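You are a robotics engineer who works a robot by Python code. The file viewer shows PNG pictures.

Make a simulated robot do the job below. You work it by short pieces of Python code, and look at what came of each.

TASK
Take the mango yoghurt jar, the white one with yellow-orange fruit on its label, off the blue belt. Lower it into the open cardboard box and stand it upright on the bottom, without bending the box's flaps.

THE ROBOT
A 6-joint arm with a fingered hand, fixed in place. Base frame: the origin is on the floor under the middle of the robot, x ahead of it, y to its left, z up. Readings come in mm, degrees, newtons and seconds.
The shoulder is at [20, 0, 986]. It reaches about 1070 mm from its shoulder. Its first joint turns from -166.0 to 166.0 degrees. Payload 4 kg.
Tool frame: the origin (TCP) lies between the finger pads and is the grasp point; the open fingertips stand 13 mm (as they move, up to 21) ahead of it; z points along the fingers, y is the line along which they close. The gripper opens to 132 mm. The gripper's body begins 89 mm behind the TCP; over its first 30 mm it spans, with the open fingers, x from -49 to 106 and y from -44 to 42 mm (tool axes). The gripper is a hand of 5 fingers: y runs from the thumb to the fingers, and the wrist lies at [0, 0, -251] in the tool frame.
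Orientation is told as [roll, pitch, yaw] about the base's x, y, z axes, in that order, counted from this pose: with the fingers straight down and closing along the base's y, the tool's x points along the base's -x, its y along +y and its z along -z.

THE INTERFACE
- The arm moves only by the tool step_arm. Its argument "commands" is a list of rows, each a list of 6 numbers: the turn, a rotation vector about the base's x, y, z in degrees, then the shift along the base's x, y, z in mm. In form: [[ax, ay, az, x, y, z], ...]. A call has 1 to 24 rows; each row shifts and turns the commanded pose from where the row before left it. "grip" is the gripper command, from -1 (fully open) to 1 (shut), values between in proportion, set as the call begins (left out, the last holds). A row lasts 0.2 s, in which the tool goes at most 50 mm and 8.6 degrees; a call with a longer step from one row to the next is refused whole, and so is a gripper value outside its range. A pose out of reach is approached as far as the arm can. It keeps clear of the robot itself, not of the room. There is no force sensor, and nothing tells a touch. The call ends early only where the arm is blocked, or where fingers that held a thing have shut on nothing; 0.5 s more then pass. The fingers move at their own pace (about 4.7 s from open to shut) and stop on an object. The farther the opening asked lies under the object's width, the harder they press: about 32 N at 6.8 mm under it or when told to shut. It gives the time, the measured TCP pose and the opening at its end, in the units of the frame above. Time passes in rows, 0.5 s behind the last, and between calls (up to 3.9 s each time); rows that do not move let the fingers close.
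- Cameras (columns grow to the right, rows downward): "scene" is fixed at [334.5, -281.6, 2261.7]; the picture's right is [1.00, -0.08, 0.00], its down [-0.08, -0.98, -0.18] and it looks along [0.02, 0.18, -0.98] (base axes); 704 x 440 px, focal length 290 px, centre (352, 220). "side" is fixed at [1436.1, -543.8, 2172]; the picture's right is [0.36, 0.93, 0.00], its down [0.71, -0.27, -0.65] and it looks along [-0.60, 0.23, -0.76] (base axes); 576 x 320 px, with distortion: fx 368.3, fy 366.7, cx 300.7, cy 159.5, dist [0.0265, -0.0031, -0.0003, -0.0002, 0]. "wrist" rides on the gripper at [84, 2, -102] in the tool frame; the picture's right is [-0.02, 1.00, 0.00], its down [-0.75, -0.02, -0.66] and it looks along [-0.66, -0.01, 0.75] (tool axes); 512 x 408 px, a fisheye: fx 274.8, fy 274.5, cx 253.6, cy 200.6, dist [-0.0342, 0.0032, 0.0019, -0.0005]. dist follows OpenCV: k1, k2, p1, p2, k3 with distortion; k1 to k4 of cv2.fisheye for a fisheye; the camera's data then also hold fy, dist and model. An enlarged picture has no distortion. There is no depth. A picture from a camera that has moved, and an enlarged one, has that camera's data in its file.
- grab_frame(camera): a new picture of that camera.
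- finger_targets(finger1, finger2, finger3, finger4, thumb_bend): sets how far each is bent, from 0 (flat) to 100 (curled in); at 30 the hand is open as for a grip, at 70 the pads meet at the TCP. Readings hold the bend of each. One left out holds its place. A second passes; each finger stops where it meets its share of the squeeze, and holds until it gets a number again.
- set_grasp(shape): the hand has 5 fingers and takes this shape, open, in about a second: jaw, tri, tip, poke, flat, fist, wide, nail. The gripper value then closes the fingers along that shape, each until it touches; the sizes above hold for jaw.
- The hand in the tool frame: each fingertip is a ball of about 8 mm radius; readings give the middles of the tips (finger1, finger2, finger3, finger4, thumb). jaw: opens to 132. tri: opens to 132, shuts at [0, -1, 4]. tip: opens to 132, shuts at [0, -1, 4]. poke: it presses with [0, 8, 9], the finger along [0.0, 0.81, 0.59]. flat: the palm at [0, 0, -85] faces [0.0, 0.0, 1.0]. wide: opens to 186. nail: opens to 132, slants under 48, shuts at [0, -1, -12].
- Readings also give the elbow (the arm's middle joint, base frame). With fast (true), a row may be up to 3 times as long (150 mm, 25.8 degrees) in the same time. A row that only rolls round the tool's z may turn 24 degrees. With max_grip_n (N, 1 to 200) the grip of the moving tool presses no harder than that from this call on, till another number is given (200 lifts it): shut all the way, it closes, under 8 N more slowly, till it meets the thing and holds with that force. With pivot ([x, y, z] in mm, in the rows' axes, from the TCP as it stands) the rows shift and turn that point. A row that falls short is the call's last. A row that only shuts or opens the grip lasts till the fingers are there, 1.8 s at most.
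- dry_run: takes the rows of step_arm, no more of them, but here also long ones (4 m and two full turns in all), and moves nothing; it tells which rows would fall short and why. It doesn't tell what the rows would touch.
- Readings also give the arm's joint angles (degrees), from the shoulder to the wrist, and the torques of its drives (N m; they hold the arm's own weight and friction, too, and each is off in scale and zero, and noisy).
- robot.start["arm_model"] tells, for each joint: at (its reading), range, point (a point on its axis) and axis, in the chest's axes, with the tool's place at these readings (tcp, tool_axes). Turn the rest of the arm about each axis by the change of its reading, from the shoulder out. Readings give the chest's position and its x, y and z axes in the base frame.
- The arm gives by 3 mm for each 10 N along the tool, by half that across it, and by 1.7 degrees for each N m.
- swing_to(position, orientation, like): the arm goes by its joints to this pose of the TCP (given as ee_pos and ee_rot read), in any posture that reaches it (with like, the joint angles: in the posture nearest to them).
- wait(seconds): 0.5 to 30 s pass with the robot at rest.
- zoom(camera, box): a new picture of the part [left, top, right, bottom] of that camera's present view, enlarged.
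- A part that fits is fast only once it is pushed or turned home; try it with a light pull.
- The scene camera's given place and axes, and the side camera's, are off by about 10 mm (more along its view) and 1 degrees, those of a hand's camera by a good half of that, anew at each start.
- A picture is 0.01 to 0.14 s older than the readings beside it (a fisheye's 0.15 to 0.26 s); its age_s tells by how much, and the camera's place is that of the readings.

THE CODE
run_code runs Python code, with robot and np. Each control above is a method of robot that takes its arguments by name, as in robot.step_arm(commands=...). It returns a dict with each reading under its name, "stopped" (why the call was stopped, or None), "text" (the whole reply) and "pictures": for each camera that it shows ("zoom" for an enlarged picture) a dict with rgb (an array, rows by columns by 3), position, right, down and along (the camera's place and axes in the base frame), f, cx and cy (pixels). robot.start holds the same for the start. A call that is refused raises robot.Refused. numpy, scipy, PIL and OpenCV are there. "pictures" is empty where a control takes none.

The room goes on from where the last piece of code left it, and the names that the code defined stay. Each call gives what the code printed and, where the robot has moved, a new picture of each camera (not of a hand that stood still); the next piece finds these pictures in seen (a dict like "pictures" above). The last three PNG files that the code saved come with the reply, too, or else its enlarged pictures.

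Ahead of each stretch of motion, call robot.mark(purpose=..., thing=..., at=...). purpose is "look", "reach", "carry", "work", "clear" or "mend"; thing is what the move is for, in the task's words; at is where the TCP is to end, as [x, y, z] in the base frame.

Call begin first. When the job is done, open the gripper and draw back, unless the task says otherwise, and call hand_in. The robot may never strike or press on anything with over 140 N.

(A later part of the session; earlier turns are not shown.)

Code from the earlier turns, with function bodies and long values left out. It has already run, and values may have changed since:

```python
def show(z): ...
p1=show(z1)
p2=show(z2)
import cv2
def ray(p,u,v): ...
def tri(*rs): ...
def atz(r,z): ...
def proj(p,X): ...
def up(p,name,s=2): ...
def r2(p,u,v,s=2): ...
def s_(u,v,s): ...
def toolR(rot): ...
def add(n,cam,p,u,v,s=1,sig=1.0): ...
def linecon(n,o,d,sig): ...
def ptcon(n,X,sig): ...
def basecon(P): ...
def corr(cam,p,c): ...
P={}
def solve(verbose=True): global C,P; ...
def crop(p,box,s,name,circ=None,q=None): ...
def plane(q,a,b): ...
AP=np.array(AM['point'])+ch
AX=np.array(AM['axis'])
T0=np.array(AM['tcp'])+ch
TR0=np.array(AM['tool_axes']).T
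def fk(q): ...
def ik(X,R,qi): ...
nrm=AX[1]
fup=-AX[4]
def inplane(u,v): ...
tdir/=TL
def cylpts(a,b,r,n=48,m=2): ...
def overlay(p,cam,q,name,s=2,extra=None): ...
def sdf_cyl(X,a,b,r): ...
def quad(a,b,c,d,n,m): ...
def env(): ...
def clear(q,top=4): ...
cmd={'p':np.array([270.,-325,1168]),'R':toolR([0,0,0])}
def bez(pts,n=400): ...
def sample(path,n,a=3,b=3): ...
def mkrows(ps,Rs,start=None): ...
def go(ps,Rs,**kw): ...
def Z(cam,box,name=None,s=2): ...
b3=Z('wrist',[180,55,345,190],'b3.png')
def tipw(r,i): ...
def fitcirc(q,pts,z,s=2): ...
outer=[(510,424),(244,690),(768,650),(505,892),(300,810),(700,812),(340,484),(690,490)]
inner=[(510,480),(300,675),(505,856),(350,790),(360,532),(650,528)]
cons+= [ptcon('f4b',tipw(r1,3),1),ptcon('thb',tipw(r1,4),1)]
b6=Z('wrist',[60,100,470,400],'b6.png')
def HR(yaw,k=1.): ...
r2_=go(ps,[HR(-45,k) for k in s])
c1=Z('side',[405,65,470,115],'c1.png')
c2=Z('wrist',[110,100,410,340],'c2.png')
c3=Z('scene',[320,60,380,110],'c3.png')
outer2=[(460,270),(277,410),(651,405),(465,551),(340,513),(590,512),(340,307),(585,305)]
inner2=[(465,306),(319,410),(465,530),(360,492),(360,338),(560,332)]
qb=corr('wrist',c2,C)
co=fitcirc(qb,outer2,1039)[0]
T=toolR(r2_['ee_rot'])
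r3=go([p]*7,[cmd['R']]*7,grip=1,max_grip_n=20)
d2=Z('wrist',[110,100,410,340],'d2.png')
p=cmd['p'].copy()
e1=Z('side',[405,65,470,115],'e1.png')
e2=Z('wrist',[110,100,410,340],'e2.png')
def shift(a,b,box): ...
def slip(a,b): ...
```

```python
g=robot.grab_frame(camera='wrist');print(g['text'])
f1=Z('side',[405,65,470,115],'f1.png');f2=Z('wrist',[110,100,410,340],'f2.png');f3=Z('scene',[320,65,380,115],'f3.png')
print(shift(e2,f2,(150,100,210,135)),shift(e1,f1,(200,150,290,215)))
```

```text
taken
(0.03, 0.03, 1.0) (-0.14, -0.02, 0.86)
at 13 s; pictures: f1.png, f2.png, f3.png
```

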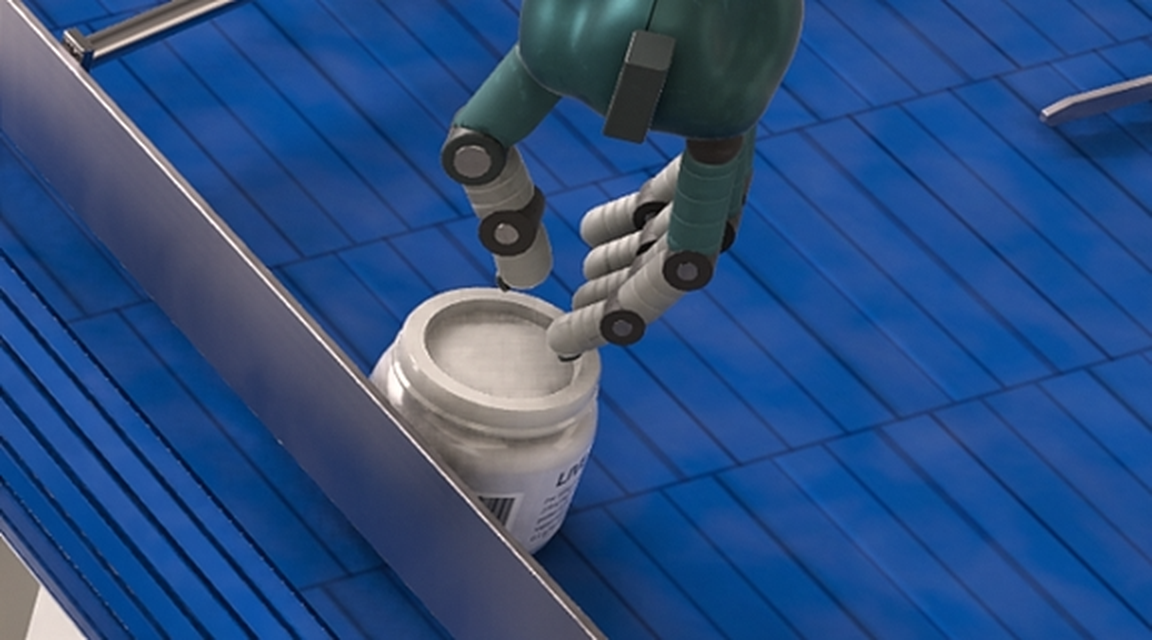

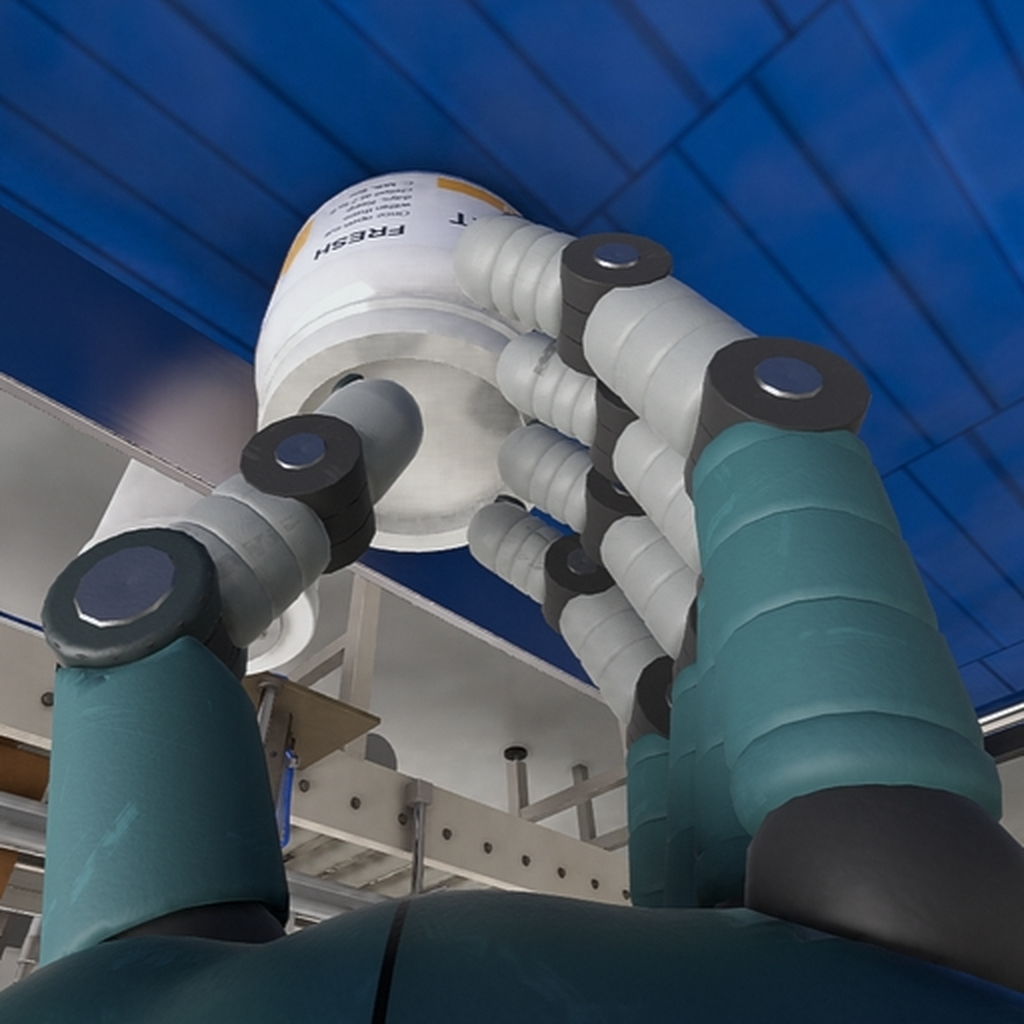

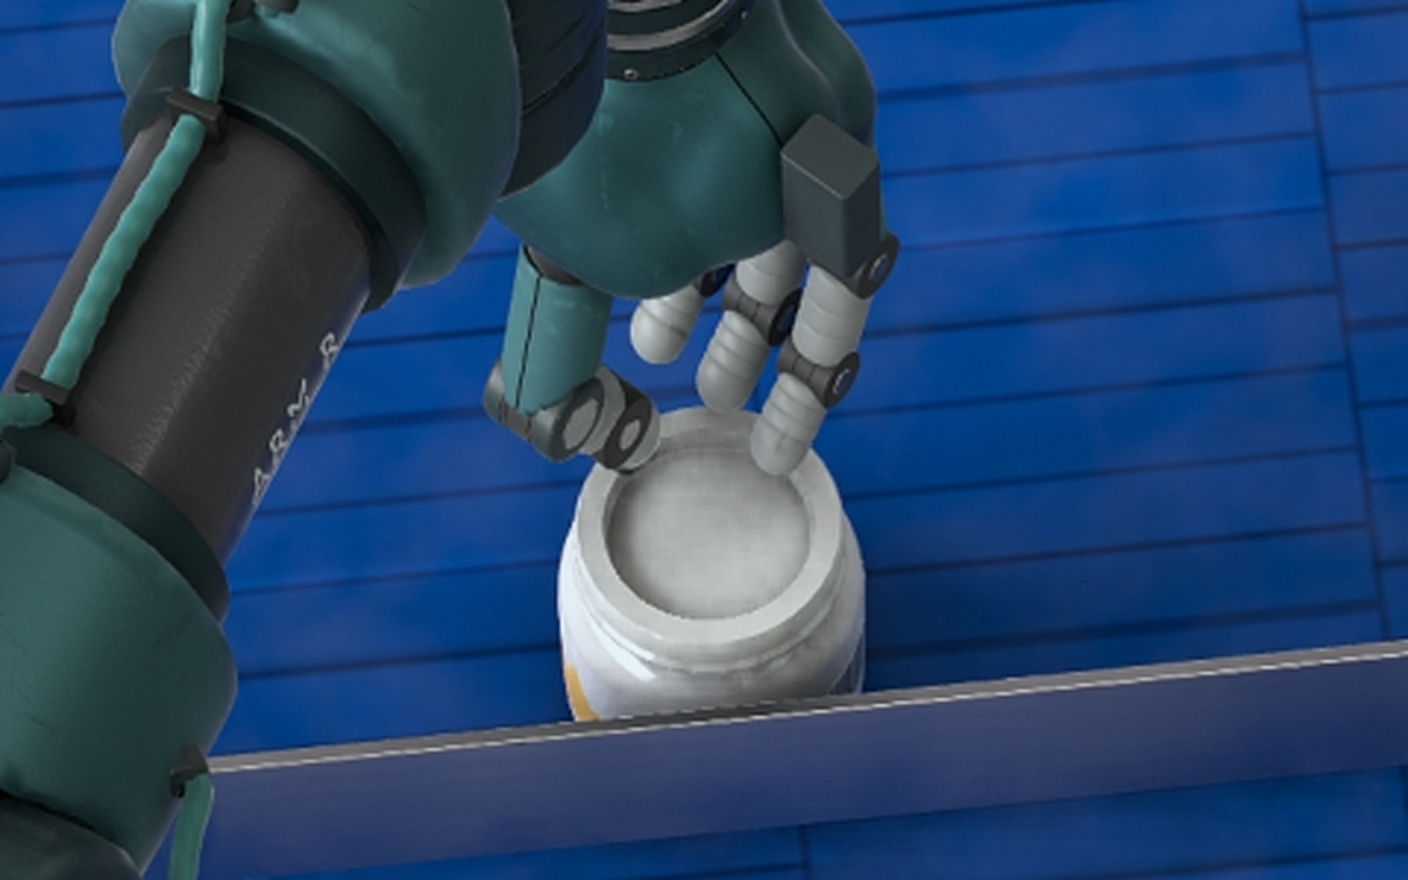

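```python
qe2=corr('wrist',e2,C);zt=P['jar'][2]
outer3=[(410,332),(558,440),(420,551),(310,513),(515,517),(310,358),(510,366)]
inner3=[(410,358),(290,445),(415,533),(330,505),(330,381),(490,383)]
print(fitcirc(qe2,outer3,zt),fitcirc(qe2,inner3,zt))
print(tri(r2(corr('side',e1,C),502,348),r2(corr('scene',f3,C),710,525)))
# plate top edge (inner side)
pl=[plane(corr('wrist',e2,C),s_(0,374,2),s_(690,738,2)),plane(corr('wrist',b6,C),s_(0,90,2),s_(590,478,2)),plane(corr('scene',f3,C),s_(212,757,2),s_(1407,640,2))]
for x in(330,385,440):
    print('plate',x,np.linalg.lstsq(np.array([n[1:] for n,c in pl]),np.array([c-n[0]*x for n,c in pl]),rcond=None)[:2])
```

```text
(array([385.29497172, 550.76621369]), np.float64(34.47274314059017), np.float64(1.0131827542370004)) (array([385.17901305, 550.68673719]), np.float64(28.01554122146281), np.float64(0.5391654783352706))
(array([ 387. ,  549.8, 1039.7]), [0.1, 0.1])
plate 330 (array([ 500.99400775, 1031.11813177]), array([0.10654622]))
plate 385 (array([ 501.10260157, 1031.15390342]), array([0.18762001]))
plate 440 (array([ 501.21119538, 1031.18967507]), array([0.2914794]))
at 13 s; pictures: none, as the robot has not moved
```

```python
robot.mark(purpose='mend',thing='mango yoghurt jar',at=[385,550,1035])
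ps,s=sample(bez([cmd['p'],[385.2,549.6,cmd['p'][2]]]),14,3,3)
r5=go(ps,[HR(-45-25*k) for k in s],grip=-0.45)
assert r5['gripper_width']>86
ps,s=sample(bez([cmd['p'],[385.2,549.6,1035.2]]),4,1,2)
r6=go(ps,[cmd['R']]*4)
g1=Z('side',[405,65,470,115],'g1.png');g2=Z('wrist',[110,100,410,340],'g2.png')
print([tipw(r6,i).round(1) for i in range(5)])
```

```text
None
time: 16.2
ee_pos: [385.9, 548.8, 1061.0]
ee_rot: [1.6, 0.0, -69.8]
gripper_width: 92.3
shape: jaw
bend: [41.0, 41.0, 41.0, 41.0, 43.0]
fingertips: [[34.7, 55.0, 5.8], [12.1, 55.3, 7.1], [-11.9, 54.9, 6.3], [-34.6, 54.6, 5.3], [0.0, -57.4, 3.1]]
joint angles: [-57.3, 35.2, 0.0, 64.6, 4.9, 78.9, 32.3]
joint torques: [0.49, -28.74, -0.27, -8.97, -0.12, -0.13, 0.03]
elbow: [179.5, 244.1, 1335.5]
joints allow a turn about the tool's z of: [140.0, -200.0]
chest position: [-1.5, -0.4, 985.9]
chest axes: [[1.0, 0.0, 0.0], [0.0, 1.0, 0.0], [0.0, 0.0, 1.0]]
None
time: 17.4
ee_pos: [386.0, 547.7, 1035.7]
ee_rot: [1.5, 0.1, -69.8]
gripper_width: 92.3
shape: jaw
bend: [41.0, 41.0, 41.0, 41.0, 43.0]
fingertips: [[34.7, 55.0, 5.8], [12.1, 55.3, 7.1], [-11.9, 54.9, 6.3], [-34.6, 54.6, 5.3], [0.0, -57.4, 3.1]]
joint angles: [-57.2, 35.6, 0.0, 68.1, 3.7, 75.1, 33.4]
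joint torques: [0.38, -28.41, -0.13, -8.61, -0.07, -0.15, 0.04]
elbow: [181.0, 247.3, 1332.2]
joints allow a turn about the tool's z of: [140.0, -200.0]
chest position: [-1.5, -0.4, 985.9]
chest axes: [[1.0, 0.0, 0.0], [0.0, 1.0, 0.0], [0.0, 0.0, 1.0]]
[array([ 425.8,  599.3, 1031.4]), array([ 433.9,  578.2, 1030.1]), array([ 441.8,  555.5, 1030.8]), array([ 449.3,  534.1, 1031.8]), array([ 332.2,  527.9, 1031.1])]
at 17 s; pictures: scene, wrist, side, g1.png, g2.png
```

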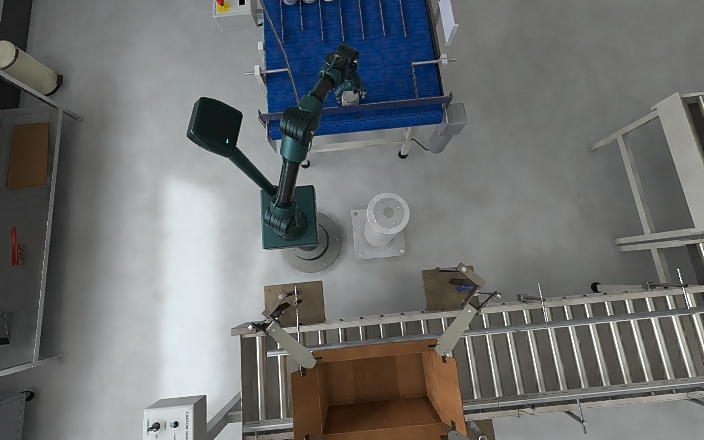

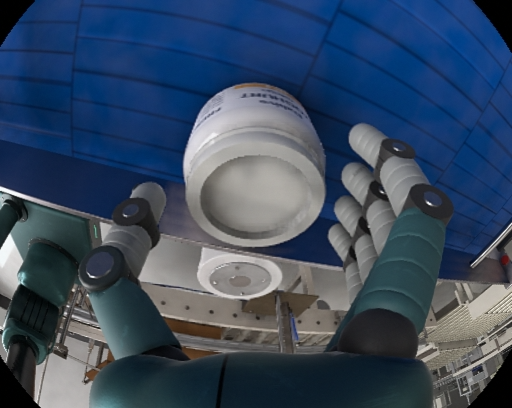

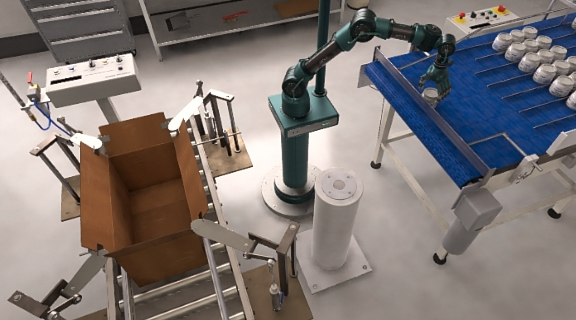

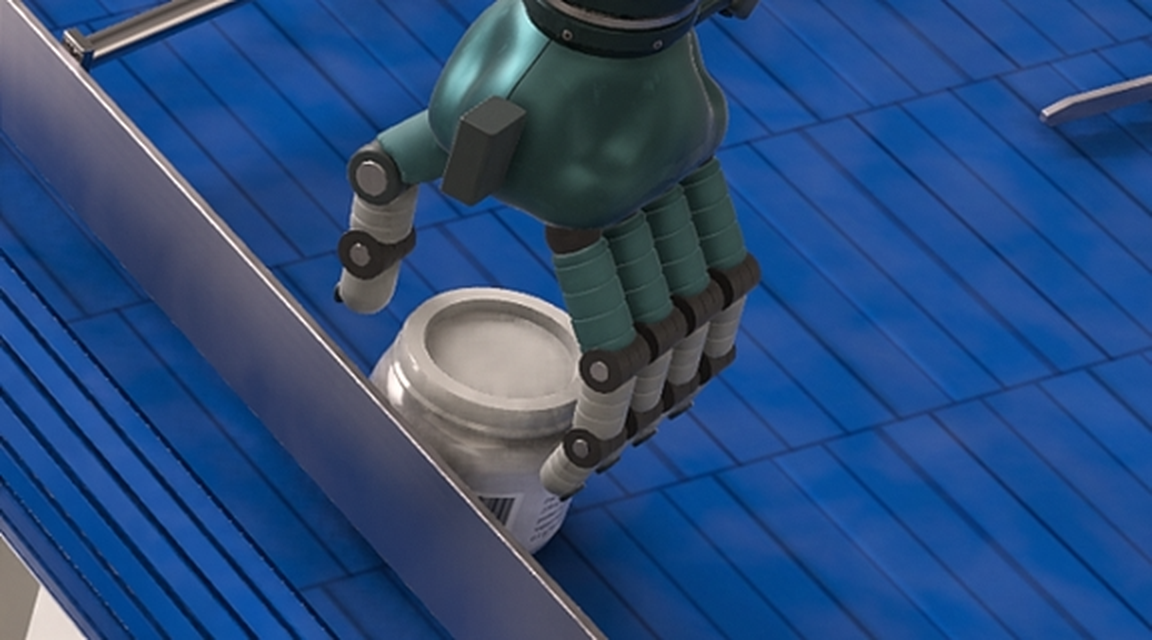

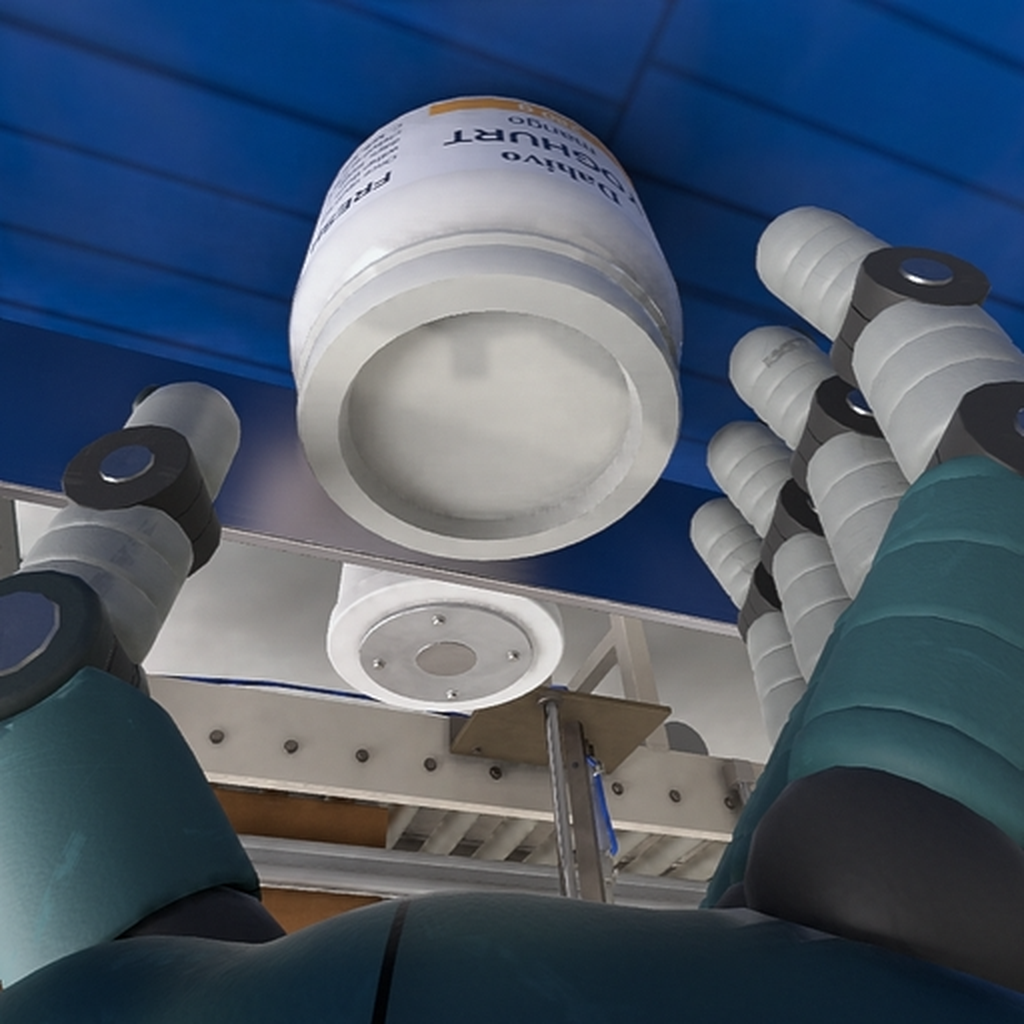

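```python
def lid_in_tool(p,r,pts,rad=35.33):
    q=corr('wrist',p,C)
    from scipy.optimize import brentq
    z=brentq(lambda z:fitcirc(q,pts,z)[1]-rad,r['ee_pos'][2]-60,r['ee_pos'][2]+30);c,_,e=fitcirc(q,pts,z)
    X=np.r_[c,z];return X.round(1),(toolR(r['ee_rot']).T@(X-r['ee_pos'])).round(1),round(e,2)
print(lid_in_tool(c2,r2_,outer2))
print(lid_in_tool(g2,r6,[(490,273),(297,410),(681,415),(490,561),(360,520),(620,519),(365,310),(615,311)]))
```

```text
(array([ 379.3,  580.3, 1039.1]), array([ 0.4, -1.7,  0.2]), np.float64(0.51))
(array([ 386.9,  551.7, 1037.8]), array([ 3.4,  2.3, -2. ]), np.float64(1.05))
at 17 s; pictures: none, as the robot has not moved
```

```python
p=cmd['p']+[1.1,2.6,0.7]
r7=go([p]*15,[cmd['R']]*15,grip=1,max_grip_n=20)
h1=Z('side',[405,65,470,115],'h1.png');h2=Z('wrist',[110,100,410,340],'h2.png')
print([tipw(r7,i).round(1) for i in range(5)])
```

```text
None
time: 20.7
ee_pos: [386.3, 549.3, 1035.7]
ee_rot: [1.5, 0.1, -69.8]
gripper_width: 57.7
shape: jaw
bend: [61.0, 51.0, 51.0, 61.0, 49.0]
fingertips: [[35.3, 22.6, 5.2], [11.9, 38.9, 5.0], [-12.3, 39.9, 4.8], [-35.1, 23.1, 5.2], [0.6, -45.1, 2.4]]
joint angles: [-57.2, 35.9, 0.0, 67.4, 3.8, 75.4, 33.3]
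joint torques: [0.18, -28.74, -0.18, -9.31, 0.05, -0.14, 0.01]
elbow: [181.8, 249.8, 1331.5]
joints allow a turn about the tool's z of: [140.0, -200.0]
chest position: [-1.5, -0.4, 985.9]
chest axes: [[1.0, 0.0, 0.0], [0.0, 1.0, 0.0], [0.0, 0.0, 1.0]]
[array([ 395.4,  590.3, 1031.2]), array([ 418.8,  573.9, 1031.7]), array([ 428.1,  551.6, 1031.9]), array([ 420.2,  524.4, 1031. ]), array([ 343.8,  534.3, 1032.1])]
at 21 s; pictures: scene, wrist, side, h1.png, h2.png
```

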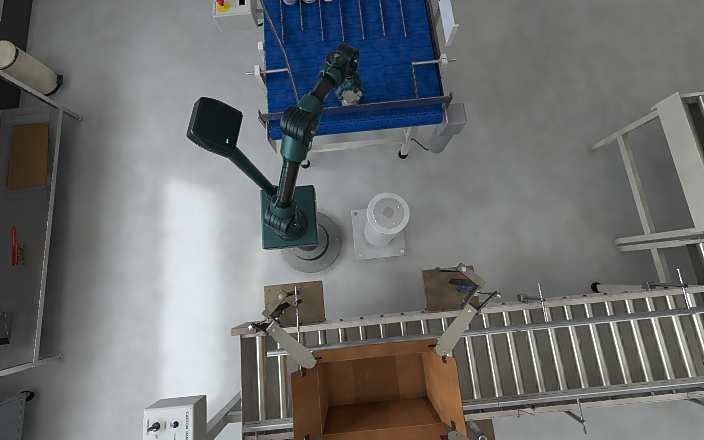

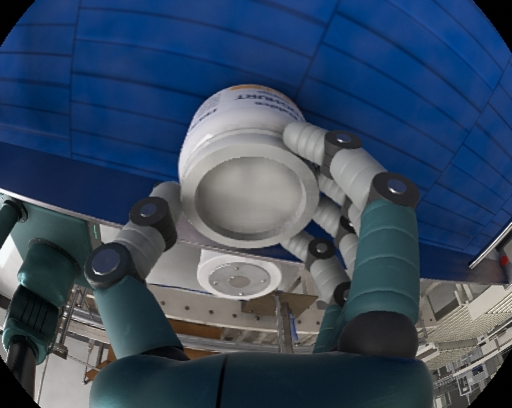

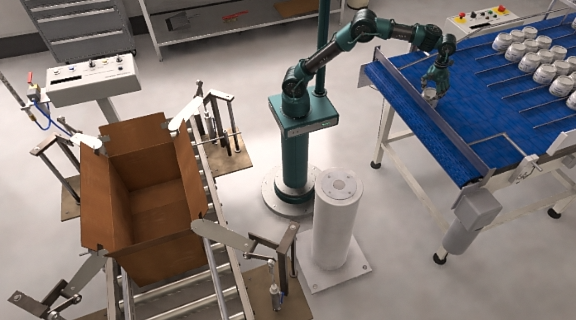

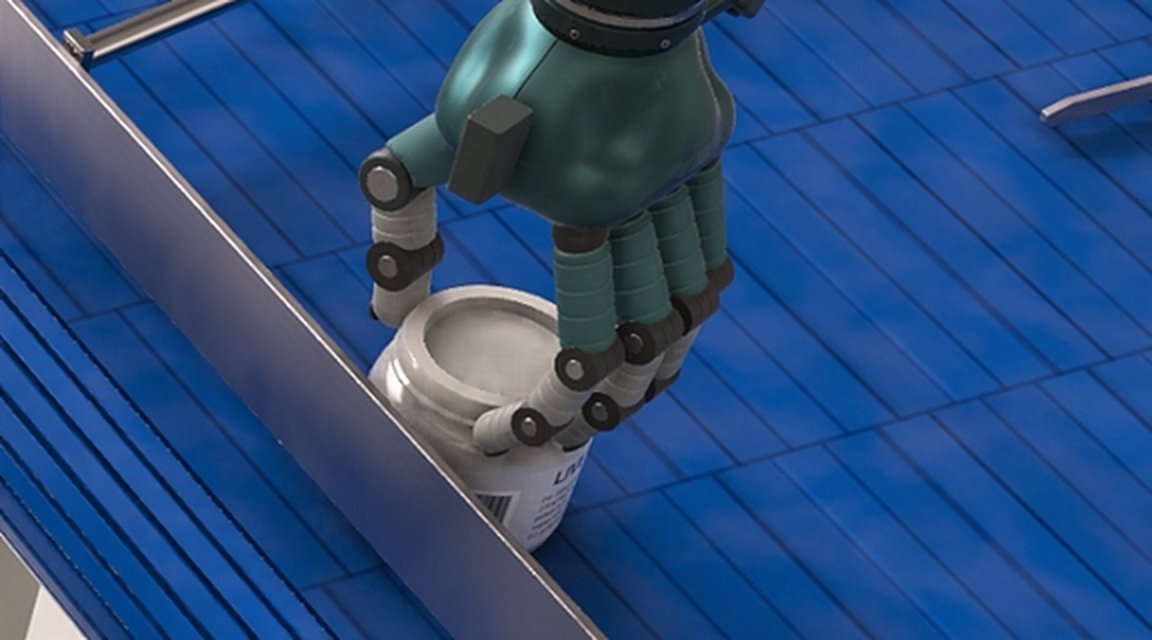

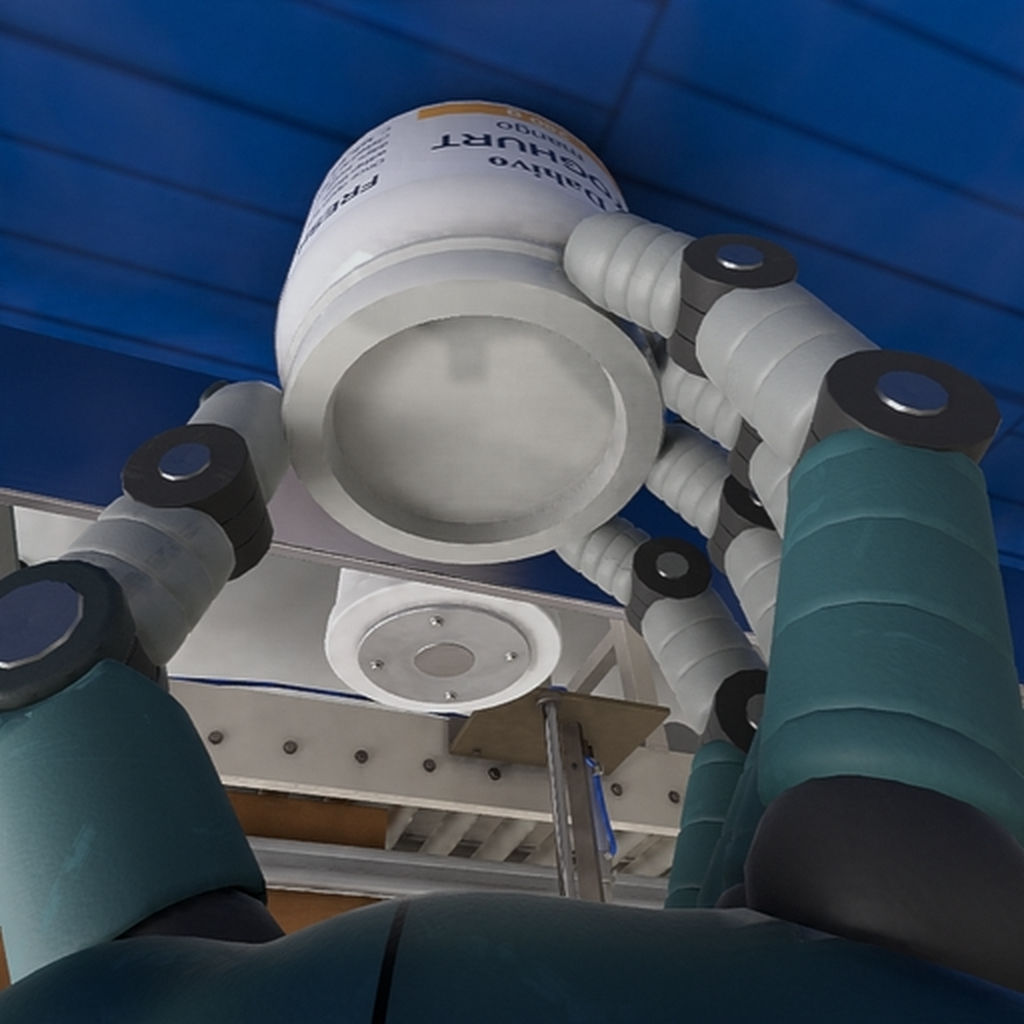

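```python
robot.mark(purpose='carry',thing='mango yoghurt jar',at=[192,-735,692])
p=cmd['p'].copy();pgrasp=p.copy()
r8=go([p+[0,h*.15,h] for h in(2,6,12,17,20)],[cmd['R']]*5)
i1=Z('side',[405,65,470,115],'i1.png');i2=Z('wrist',[110,100,410,340],'i2.png')
def slip(a,b):print('label',shift(a,b,(215,52,285,95)),shift(a,b,(165,80,200,110)),'lid',shift(a,b,(160,150,275,200)))
slip(h2,i2)
```

```text
None
time: 22.0
ee_pos: [385.7, 554.7, 1058.2]
ee_rot: [1.6, 0.0, -69.9]
gripper_width: 57.3
shape: jaw
bend: [61.0, 51.0, 51.0, 61.0, 49.0]
fingertips: [[35.6, 21.4, 5.6], [11.9, 38.9, 5.0], [-12.3, 39.9, 4.8], [-35.1, 23.1, 5.2], [0.6, -45.1, 2.4]]
joint angles: [-57.5, 36.2, 0.0, 63.5, 5.0, 78.9, 32.4]
joint torques: [0.29, -29.24, -0.31, -9.1, 0.02, 0.02, -0.03]
elbow: [180.5, 252.7, 1328.1]
joints allow a turn about the tool's z of: [140.0, -200.0]
chest position: [-1.5, -0.4, 985.9]
chest axes: [[1.0, 0.0, 0.0], [0.0, 1.0, 0.0], [0.0, 0.0, 1.0]]
label (-0.52, 0.01, 0.96) (-0.46, -0.35, 0.86) lid (-1.33, -0.33, 0.98)
at 22 s; pictures: scene, wrist, side, i1.png, i2.png
```

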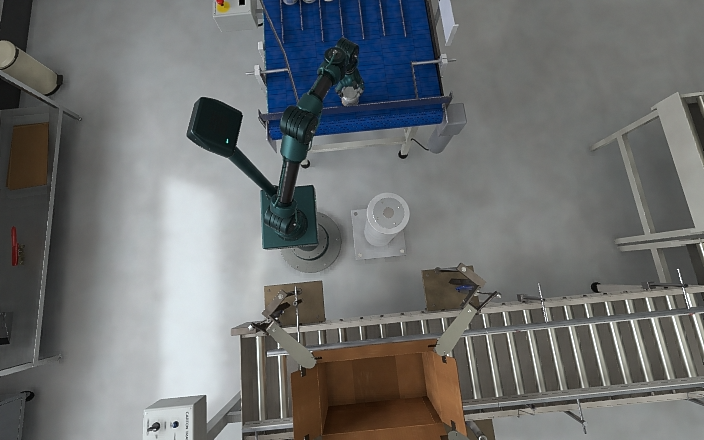

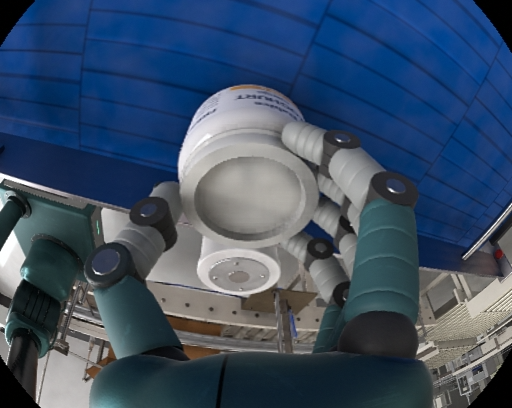

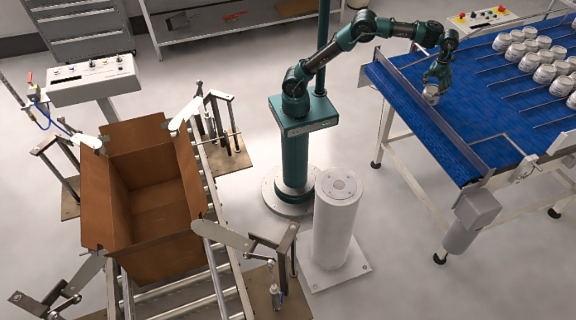

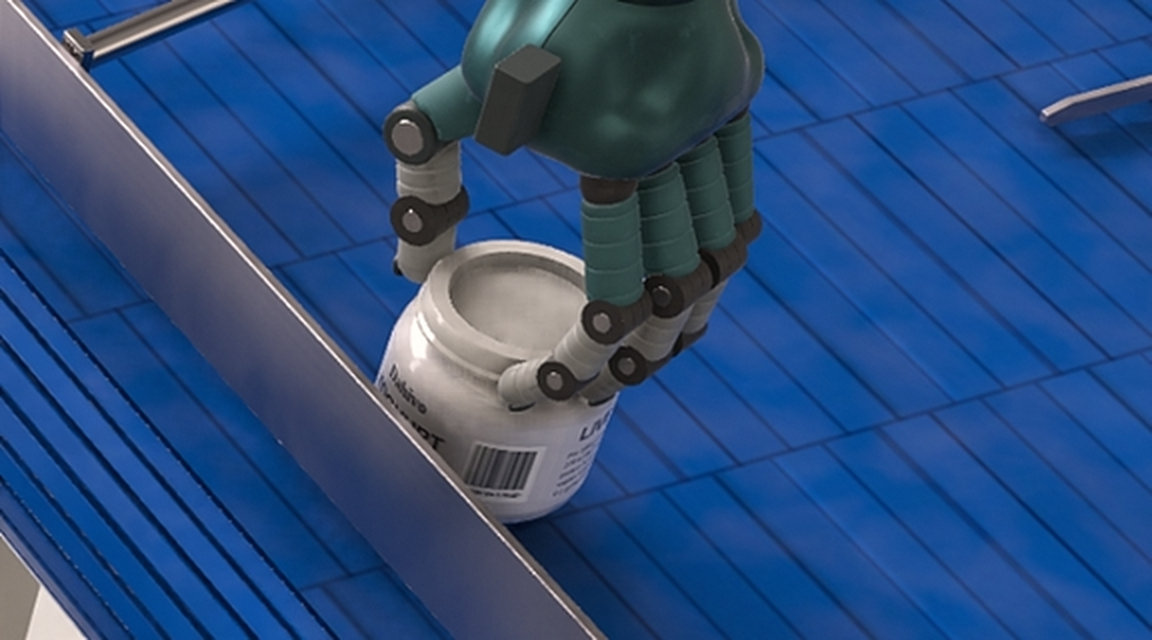

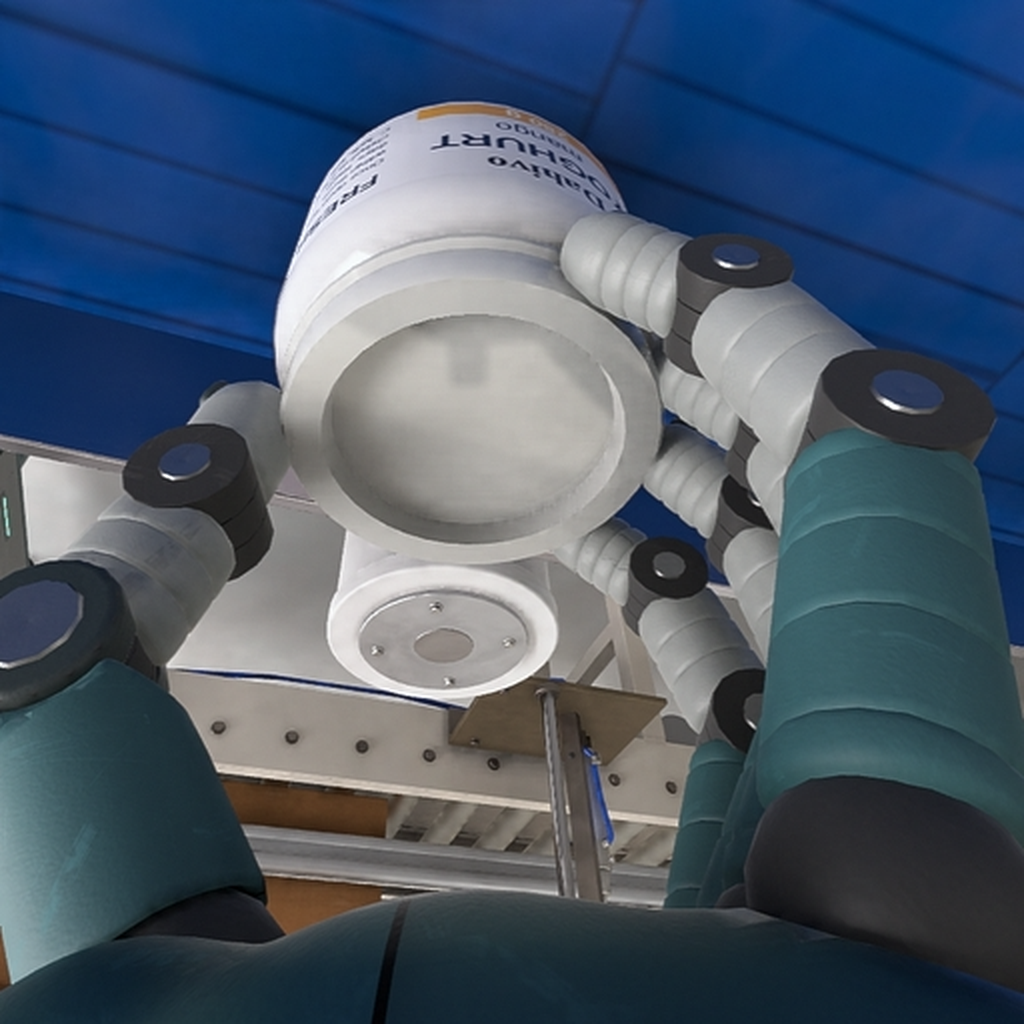

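```python
q1=corr('scene',p1,C);q2=corr('side',p2,C)
n1,c1_=plane(q1,s_(711,0,2),s_(796,780,2));n2,c2_=plane(q2,s_(358,477,2),s_(1150,255,2))
belt=np.linalg.solve(np.array([n1[[0,2]],n2[[0,2]]]),[c1_-n1[1]*560,c2_-n2[1]*560])[1];print('belt',belt)
HB=1036.2-belt
CY=[(3,AP[4]-tdir*158,AP[4]-tdir*78,28.5,'tube'),(3,AP[4]-tdir*78,AP[4]-tdir*63,33,'collar5'),(3,AP[4]-tdir*63,AP[4]-tdir*30,38,'sleeve5'),
    (3,AP[4]-tdir*172,AP[4]-tdir*158,33,'collarE'),(3,AP[3],AP[4]-tdir*172,40,'sleeveE'),
    (3,AP[4]-fup*44,AP[4]+fup*44,39,'j5'),(4,AP[5]-AX[5]*40,AP[5]+AX[5]*40,35,'j6'),(3,AP[3]-nrm*55,AP[3]+nrm*55,50,'elbow')]
tw=lambda v:T0+TR0@np.array(v,float)
HAND=[(6,tw([0,0,-138]),tw([0,0,-85]),60,'palm'),(6,tw([0,0,-230]),tw([0,0,-138]),42,'neck'),(6,tw([-60,0,-136]),tw([-60,0,-105]),10,'block'),(6,tw([97,0,-140]),tw([97,0,-89]),14,'cam'),
      (6,tw([-12,-62,-52]),tw([12,-62,-52]),13,'thumb'),(6,tw([-44,58,-52]),tw([44,58,-52]),11,'fingers'),(6,tw([0,-1,-3]),tw([0,-3,HB]),43,'jar')]
E=env()
def clear(q,parts,top=3):
    L=fk(q)[2];out=[]
    for l,a,b,r,n in parts:
        R,t=L[l]
        for k,X in E.items():out.append((round(float(sdf_cyl(X,R@a+t,R@b+t,r).min()),1),n,k))
    return sorted(out)[:top]
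AXL=[(3,AP[3],AP[4],0.,'axis')]
zf_=P['botSW'][2]+HB;print('final z',zf_)
qi=[77,65,0,50,0,60,-17]
for x in(190,197):
  for y in(-728,-734,-740,-746,-752):
    q,e=ik(np.array([x,y,zf_]),HR(-150),qi);print(x,y,clear(q,CY,4),clear(q,AXL,1),clear(q,HAND))
```

```text
belt 961.3960690626565
final z 691.5105418473466
190 -728 [(-6.1, 'collar5', 'flapN'), (-4.1, 'sleeve5', 'flapN'), (-3.4, 'tube', 'flapN'), (1.6, 'j5', 'flapN')] [(22.8, 'axis', 'flapN')] [(1.5, 'thumb', 'wallN'), (6.1, 'cam', 'wallN'), (6.4, 'block', 'wallW')]
190 -734 [(-6.1, 'tube', 'flapN'), (-3.0, 'collar5', 'flapN'), (-1.1, 'sleeve5', 'flapN'), (4.7, 'j5', 'flapN')] [(22.4, 'axis', 'flapN')] [(6.1, 'block', 'wallW'), (6.1, 'thumb', 'wallN'), (8.1, 'palm', 'wallW')]
190 -740 [(-7.0, 'tube', 'flapN'), (-2.3, 'collar5', 'flapN'), (-0.3, 'sleeve5', 'flapN'), (6.3, 'j5', 'paddle')] [(21.5, 'axis', 'flapN')] [(6.0, 'block', 'wallW'), (8.1, 'palm', 'wallW'), (11.9, 'thumb', 'wallN')]
190 -746 [(-8.2, 'tube', 'flapN'), (-0.4, 'collar5', 'flapN'), (2.8, 'sleeve5', 'flapN'), (8.0, 'j5', 'paddle')] [(20.3, 'axis', 'flapN')] [(6.0, 'block', 'wallW'), (8.1, 'palm', 'wallW'), (17.9, 'thumb', 'wallN')]
190 -752 [(-9.9, 'tube', 'flapN'), (2.2, 'collar5', 'flapN'), (5.3, 'sleeve5', 'flapN'), (9.7, 'j5', 'paddle')] [(18.6, 'axis', 'flapN')] [(6.2, 'block', 'wallW'), (8.1, 'palm', 'wallW'), (21.5, 'thumb', 'wallW')]
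197 -728 [(-6.3, 'collar5', 'flapN'), (-4.6, 'sleeve5', 'flapN'), (-3.8, 'tube', 'flapN'), (1.3, 'j5', 'flapN')] [(22.1, 'axis', 'flapN')] [(2.4, 'thumb', 'wallN'), (6.0, 'cam', 'wallN'), (8.7, 'palm', 'wallN')]
197 -734 [(-6.9, 'tube', 'flapN'), (-3.7, 'collar5', 'flapN'), (-1.1, 'sleeve5', 'flapN'), (4.2, 'j5', 'flapN')] [(21.6, 'axis', 'flapN')] [(6.9, 'thumb', 'wallN'), (11.9, 'cam', 'wallN'), (13.1, 'block', 'wallW')]
197 -740 [(-7.9, 'tube', 'flapN'), (-2.3, 'collar5', 'flapN'), (-0.5, 'sleeve5', 'flapN'), (7.7, 'j5', 'flapN')] [(20.6, 'axis', 'flapN')] [(12.3, 'thumb', 'wallN'), (13.0, 'block', 'wallW'), (15.1, 'palm', 'wallW')]
197 -746 [(-9.1, 'tube', 'flapN'), (-1.2, 'collar5', 'flapN'), (2.1, 'sleeve5', 'flapN'), (10.3, 'j5', 'flapN')] [(19.4, 'axis', 'flapN')] [(13.0, 'block', 'wallW'), (15.1, 'palm', 'wallW'), (18.2, 'thumb', 'wallN')]
197 -752 [(-11.0, 'tube', 'flapN'), (1.7, 'collar5', 'flapN'), (5.1, 'sleeve5', 'flapN'), (13.4, 'j5', 'flapN')] [(17.5, 'axis', 'flapN')] [(13.1, 'block', 'wallW'), (15.1, 'palm', 'wallW'), (24.1, 'thumb', 'wallN')]
at 22 s; pictures: none, as the robot has not moved
```

```python
from scipy.interpolate import CubicSpline, PchipInterpolator
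W=np.array([cmd['p'],[387,557,1105],[396,528,1148],[420,460,1165],[490,200,1175],[490,-100,1175],[370,-400,1170],[255,-598,1143],[215,-695,1050],[202,-736,955],[197,-744,880]],float)
u=np.r_[0,np.cumsum(np.linalg.norm(np.diff(W,axis=0),axis=1))]
path=CubicSpline(u,W)(np.linspace(0,u[-1],1000))
Lc=np.r_[0,np.cumsum(np.linalg.norm(np.diff(path,axis=0),axis=1))];print(Lc[-1])
k=np.searchsorted(Lc,980)
psA,sA=sample(path[:k+1],24,3,3);psB,sB=sample(path[k:],20,3,6)
yaw=lambda l:-70-80*np.clip((l-110)/(1300-110),0,1)
RA=[HR(yaw(s*Lc[k])) for s in sA];RB=[HR(yaw(Lc[k]+s*(Lc[-1]-Lc[k]))) for s in sB]
q=np.array(r8['joint angles'])
for X,R in zip(np.vstack([psA,psB]),RA+RB):
    q,e=ik(X,R,q)
    print(X.round(0),q.round(0),round(e,1),(clear(q,HAND,2),clear(q,CY,1)) if X[1]<-450 else '')
print(np.linalg.norm(np.array(mkrows(psA,RA))[:,3:],axis=1).max())
print(robot.dry_run(commands=mkrows(psA,RA))['text'])
print(robot.dry_run(commands=mkrows(list(np.vstack([psA,psB])[1::2])+[np.array([194,-741,790.]),np.array([194,-741,690.])],(RA+RB)[1::2]+[RB[-1]]*2))['text'])
```

```text
1630.176446368187
[ 386.  559. 1067.] [-58.  37.   0.  61.   6.  81.  32.] 0.0 
[ 386.  560. 1090.] [-59.  37.   0.  57.  12.  85.  27.] 0.0 
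[ 389.  549. 1123.] [-58.  36.   0.  53.  16.  89.  22.] 2.9 
[ 400.  517. 1154.] [-51.  34.   0.  52. -20.  93.  52.] 0.0 
[ 415.  474. 1164.] [-47.  31.   0.  56. -30.  92.  60.] 0.0 
[ 430.  430. 1167.] [-41.  29.   0.  59. -46.  91.  73.] 0.0 
[ 445.  386. 1169.] [-35.  28.   0.  60. -59.  91.  84.] 0.0 
[ 458.  341. 1171.] [-30.  27.   0.  61. -70.  91.  93.] 0.0 
[ 470.  296. 1173.] [-25.  26.   0.  62. -80.  91. 100.] 0.0 
[ 481.  250. 1174.] [-20.  25.   0.  63. -84.  91. 103.] 1.5 
[ 489.  205. 1175.] [-14.  24.   0.  65. -84.  90. 101.] 4.2 
[ 496.  158. 1176.] [ -9.  23.   0.  67. -84.  90.  99.] 6.5 
[ 500.  112. 1176.] [ -4.  22.   0.  68. -84.  90.  96.] 8.2 
[ 503.   65. 1176.] [  2.  21.   0.  69. -84.  90.  94.] 9.6 
[ 502.   18. 1176.] [  8.  21.   0.  70. -84.  90.  91.] 10.6 
[ 500.  -28. 1176.] [ 13.  21.   0.  70. -84.  90.  89.] 11.2 
[ 494.  -75. 1175.] [ 19.  21.   0.  71. -84.  90.  86.] 11.6 
[ 486. -121. 1175.] [ 25.  21.   0.  70. -84.  90.  84.] 11.8 
[ 474. -166. 1173.] [ 30.  21.   0.  70. -84.  90.  82.] 11.8 
[ 460. -210. 1172.] [ 35.  22.   0.  70. -84.  90.  79.] 11.4 
[ 443. -254. 1171.] [ 41.  22.   0.  69. -84.  90.  77.] 10.5 
[ 429. -286. 1170.] [ 45.  23.   0.  68. -84.  90.  76.] 9.4 
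[ 419. -307. 1170.] [ 47.  23.   0.  67. -84.  90.  75.] 8.5 
[ 414. -318. 1170.] [ 49.  24.   0.  67. -84.  90.  74.] 7.9 
[ 409. -327. 1170.] [ 50.  24.   0.  66. -84.  90.  74.] 7.4 
[ 400. -346. 1170.] [ 52.  25.   0.  65. -84.  90.  73.] 6.2 
[ 385. -373. 1170.] [ 55.  25.   0.  64. -84.  90.  72.] 4.0 
[ 364. -410. 1170.] [ 59.  27.   0.  62. -84.  90.  70.] 0.4 
[ 343. -446. 1171.] [ 63.  27.   0.  62. -73.  90.  59.] 0.0 
[ 321. -482. 1171.] [ 65.  27.   0.  62. -59.  90.  45.] 0.0 ([(97.6, 'jar', 'flapN'), (200.5, 'fingers', 'flapN')], [(370.7, 'j5', 'flapN')])
[ 300. -517. 1168.] [ 67.  27.   0.  61. -43.  89.  30.] 0.0 ([(80.9, 'jar', 'flapN'), (189.4, 'jar', 'paddle')], [(365.7, 'j5', 'flapN')])
[ 279. -553. 1161.] [ 68.  29.   0.  61. -23.  89.  12.] 0.0 ([(71.9, 'jar', 'flapN'), (160.5, 'jar', 'paddle')], [(357.2, 'j5', 'flapN')])
[ 260. -588. 1148.] [ 69.  32.   0.  57. -12.  89.   2.] 0.6 ([(59.0, 'jar', 'flapN'), (132.9, 'jar', 'paddle')], [(341.8, 'j5', 'flapN')])
[ 244. -621. 1128.] [ 72.  36.   0.  53. -10.  89.  -1.] 0.9 ([(39.4, 'jar', 'flapN'), (106.3, 'jar', 'paddle')], [(320.9, 'j5', 'flapN')])
[ 231. -652. 1103.] [ 74.  40.   0.  49. -14.  89.  -0.] 0.7 ([(33.3, 'jar', 'flapN'), (80.8, 'jar', 'paddle')], [(295.4, 'j5', 'flapN')])
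[ 221. -679. 1073.] [ 75.  44.   0.  46. -15.  88.  -0.] 0.0 ([(40.3, 'jar', 'flapN'), (61.2, 'jar', 'paddle')], [(265.9, 'sleeve5', 'flapN')])
[ 213. -702. 1039.] [76. 48.  0. 45. -7. 86. -9.] 0.0 ([(42.0, 'jar', 'flapN'), (58.7, 'jar', 'paddle')], [(235.7, 'sleeve5', 'flapN')])
[ 207. -721. 1002.] [ 76.  51.   0.  44.  -4.  84. -12.] 0.0 ([(38.3, 'jar', 'flapN'), (44.1, 'jar', 'wallN')], [(204.3, 'sleeve5', 'flapN')])
[ 203. -732.  968.] [ 76.  53.   0.  44.  -3.  81. -13.] 0.0 ([(33.2, 'jar', 'flapN'), (33.3, 'jar', 'wallN')], [(178.0, 'sleeve5', 'flapN')])
[ 201. -739.  939.] [ 77.  55.   0.  45.  -2.  78. -14.] 0.0 ([(37.4, 'jar', 'flapW'), (37.4, 'jar', 'wallW')], [(156.5, 'sleeve5', 'flapN')])
[ 199. -743.  916.] [ 77.  56.   0.  47.  -2.  76. -15.] 0.0 ([(35.7, 'jar', 'flapW'), (35.7, 'jar', 'wallW')], [(139.8, 'sleeve5', 'flapN')])
[ 198. -744.  898.] [ 77.  57.   0.  48.  -2.  73. -15.] 0.0 ([(34.6, 'jar', 'flapW'), (34.6, 'jar', 'wallW')], [(127.4, 'j5', 'flapN')])
[ 197. -744.  886.] [ 77.  57.   0.  49.  -2.  72. -15.] 0.0 ([(33.8, 'jar', 'flapW'), (33.8, 'jar', 'wallW')], [(118.9, 'j5', 'flapN')])
[ 197. -744.  880.] [ 77.  57.   0.  50.  -2.  71. -15.] 0.0 ([(33.5, 'jar', 'wallW'), (33.5, 'thumb', 'flapN')], [(114.6, 'j5', 'flapN')])
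46.74149554731856
would fall short: row 3, 4 (row 3: the arm can't take that pose from this posture; short by 15.0 mm and 0.0 degrees; another posture of the arm reaches the last pose)
fingertips at the last pose, as now bent (base frame): [[453.0, -305.0, 1165.0], [452.0, -333.0, 1166.0], [438.0, -353.0, 1166.0], [410.0, -360.0, 1166.0], [379.0, -290.0, 1166.0]]
would fall short: row 2, 3 (row 2: the arm can't take that pose from this posture; short by 49.0 mm and 0.0 degrees; another posture of the arm reaches the last pose)
fingertips at the last pose, as now bent (base frame): [[235.0, -743.0, 685.0], [224.0, -769.0, 686.0], [204.0, -782.0, 687.0], [175.0, -779.0, 686.0], [171.0, -703.0, 686.0]]
at 22 s; pictures: scene, wrist, side
```

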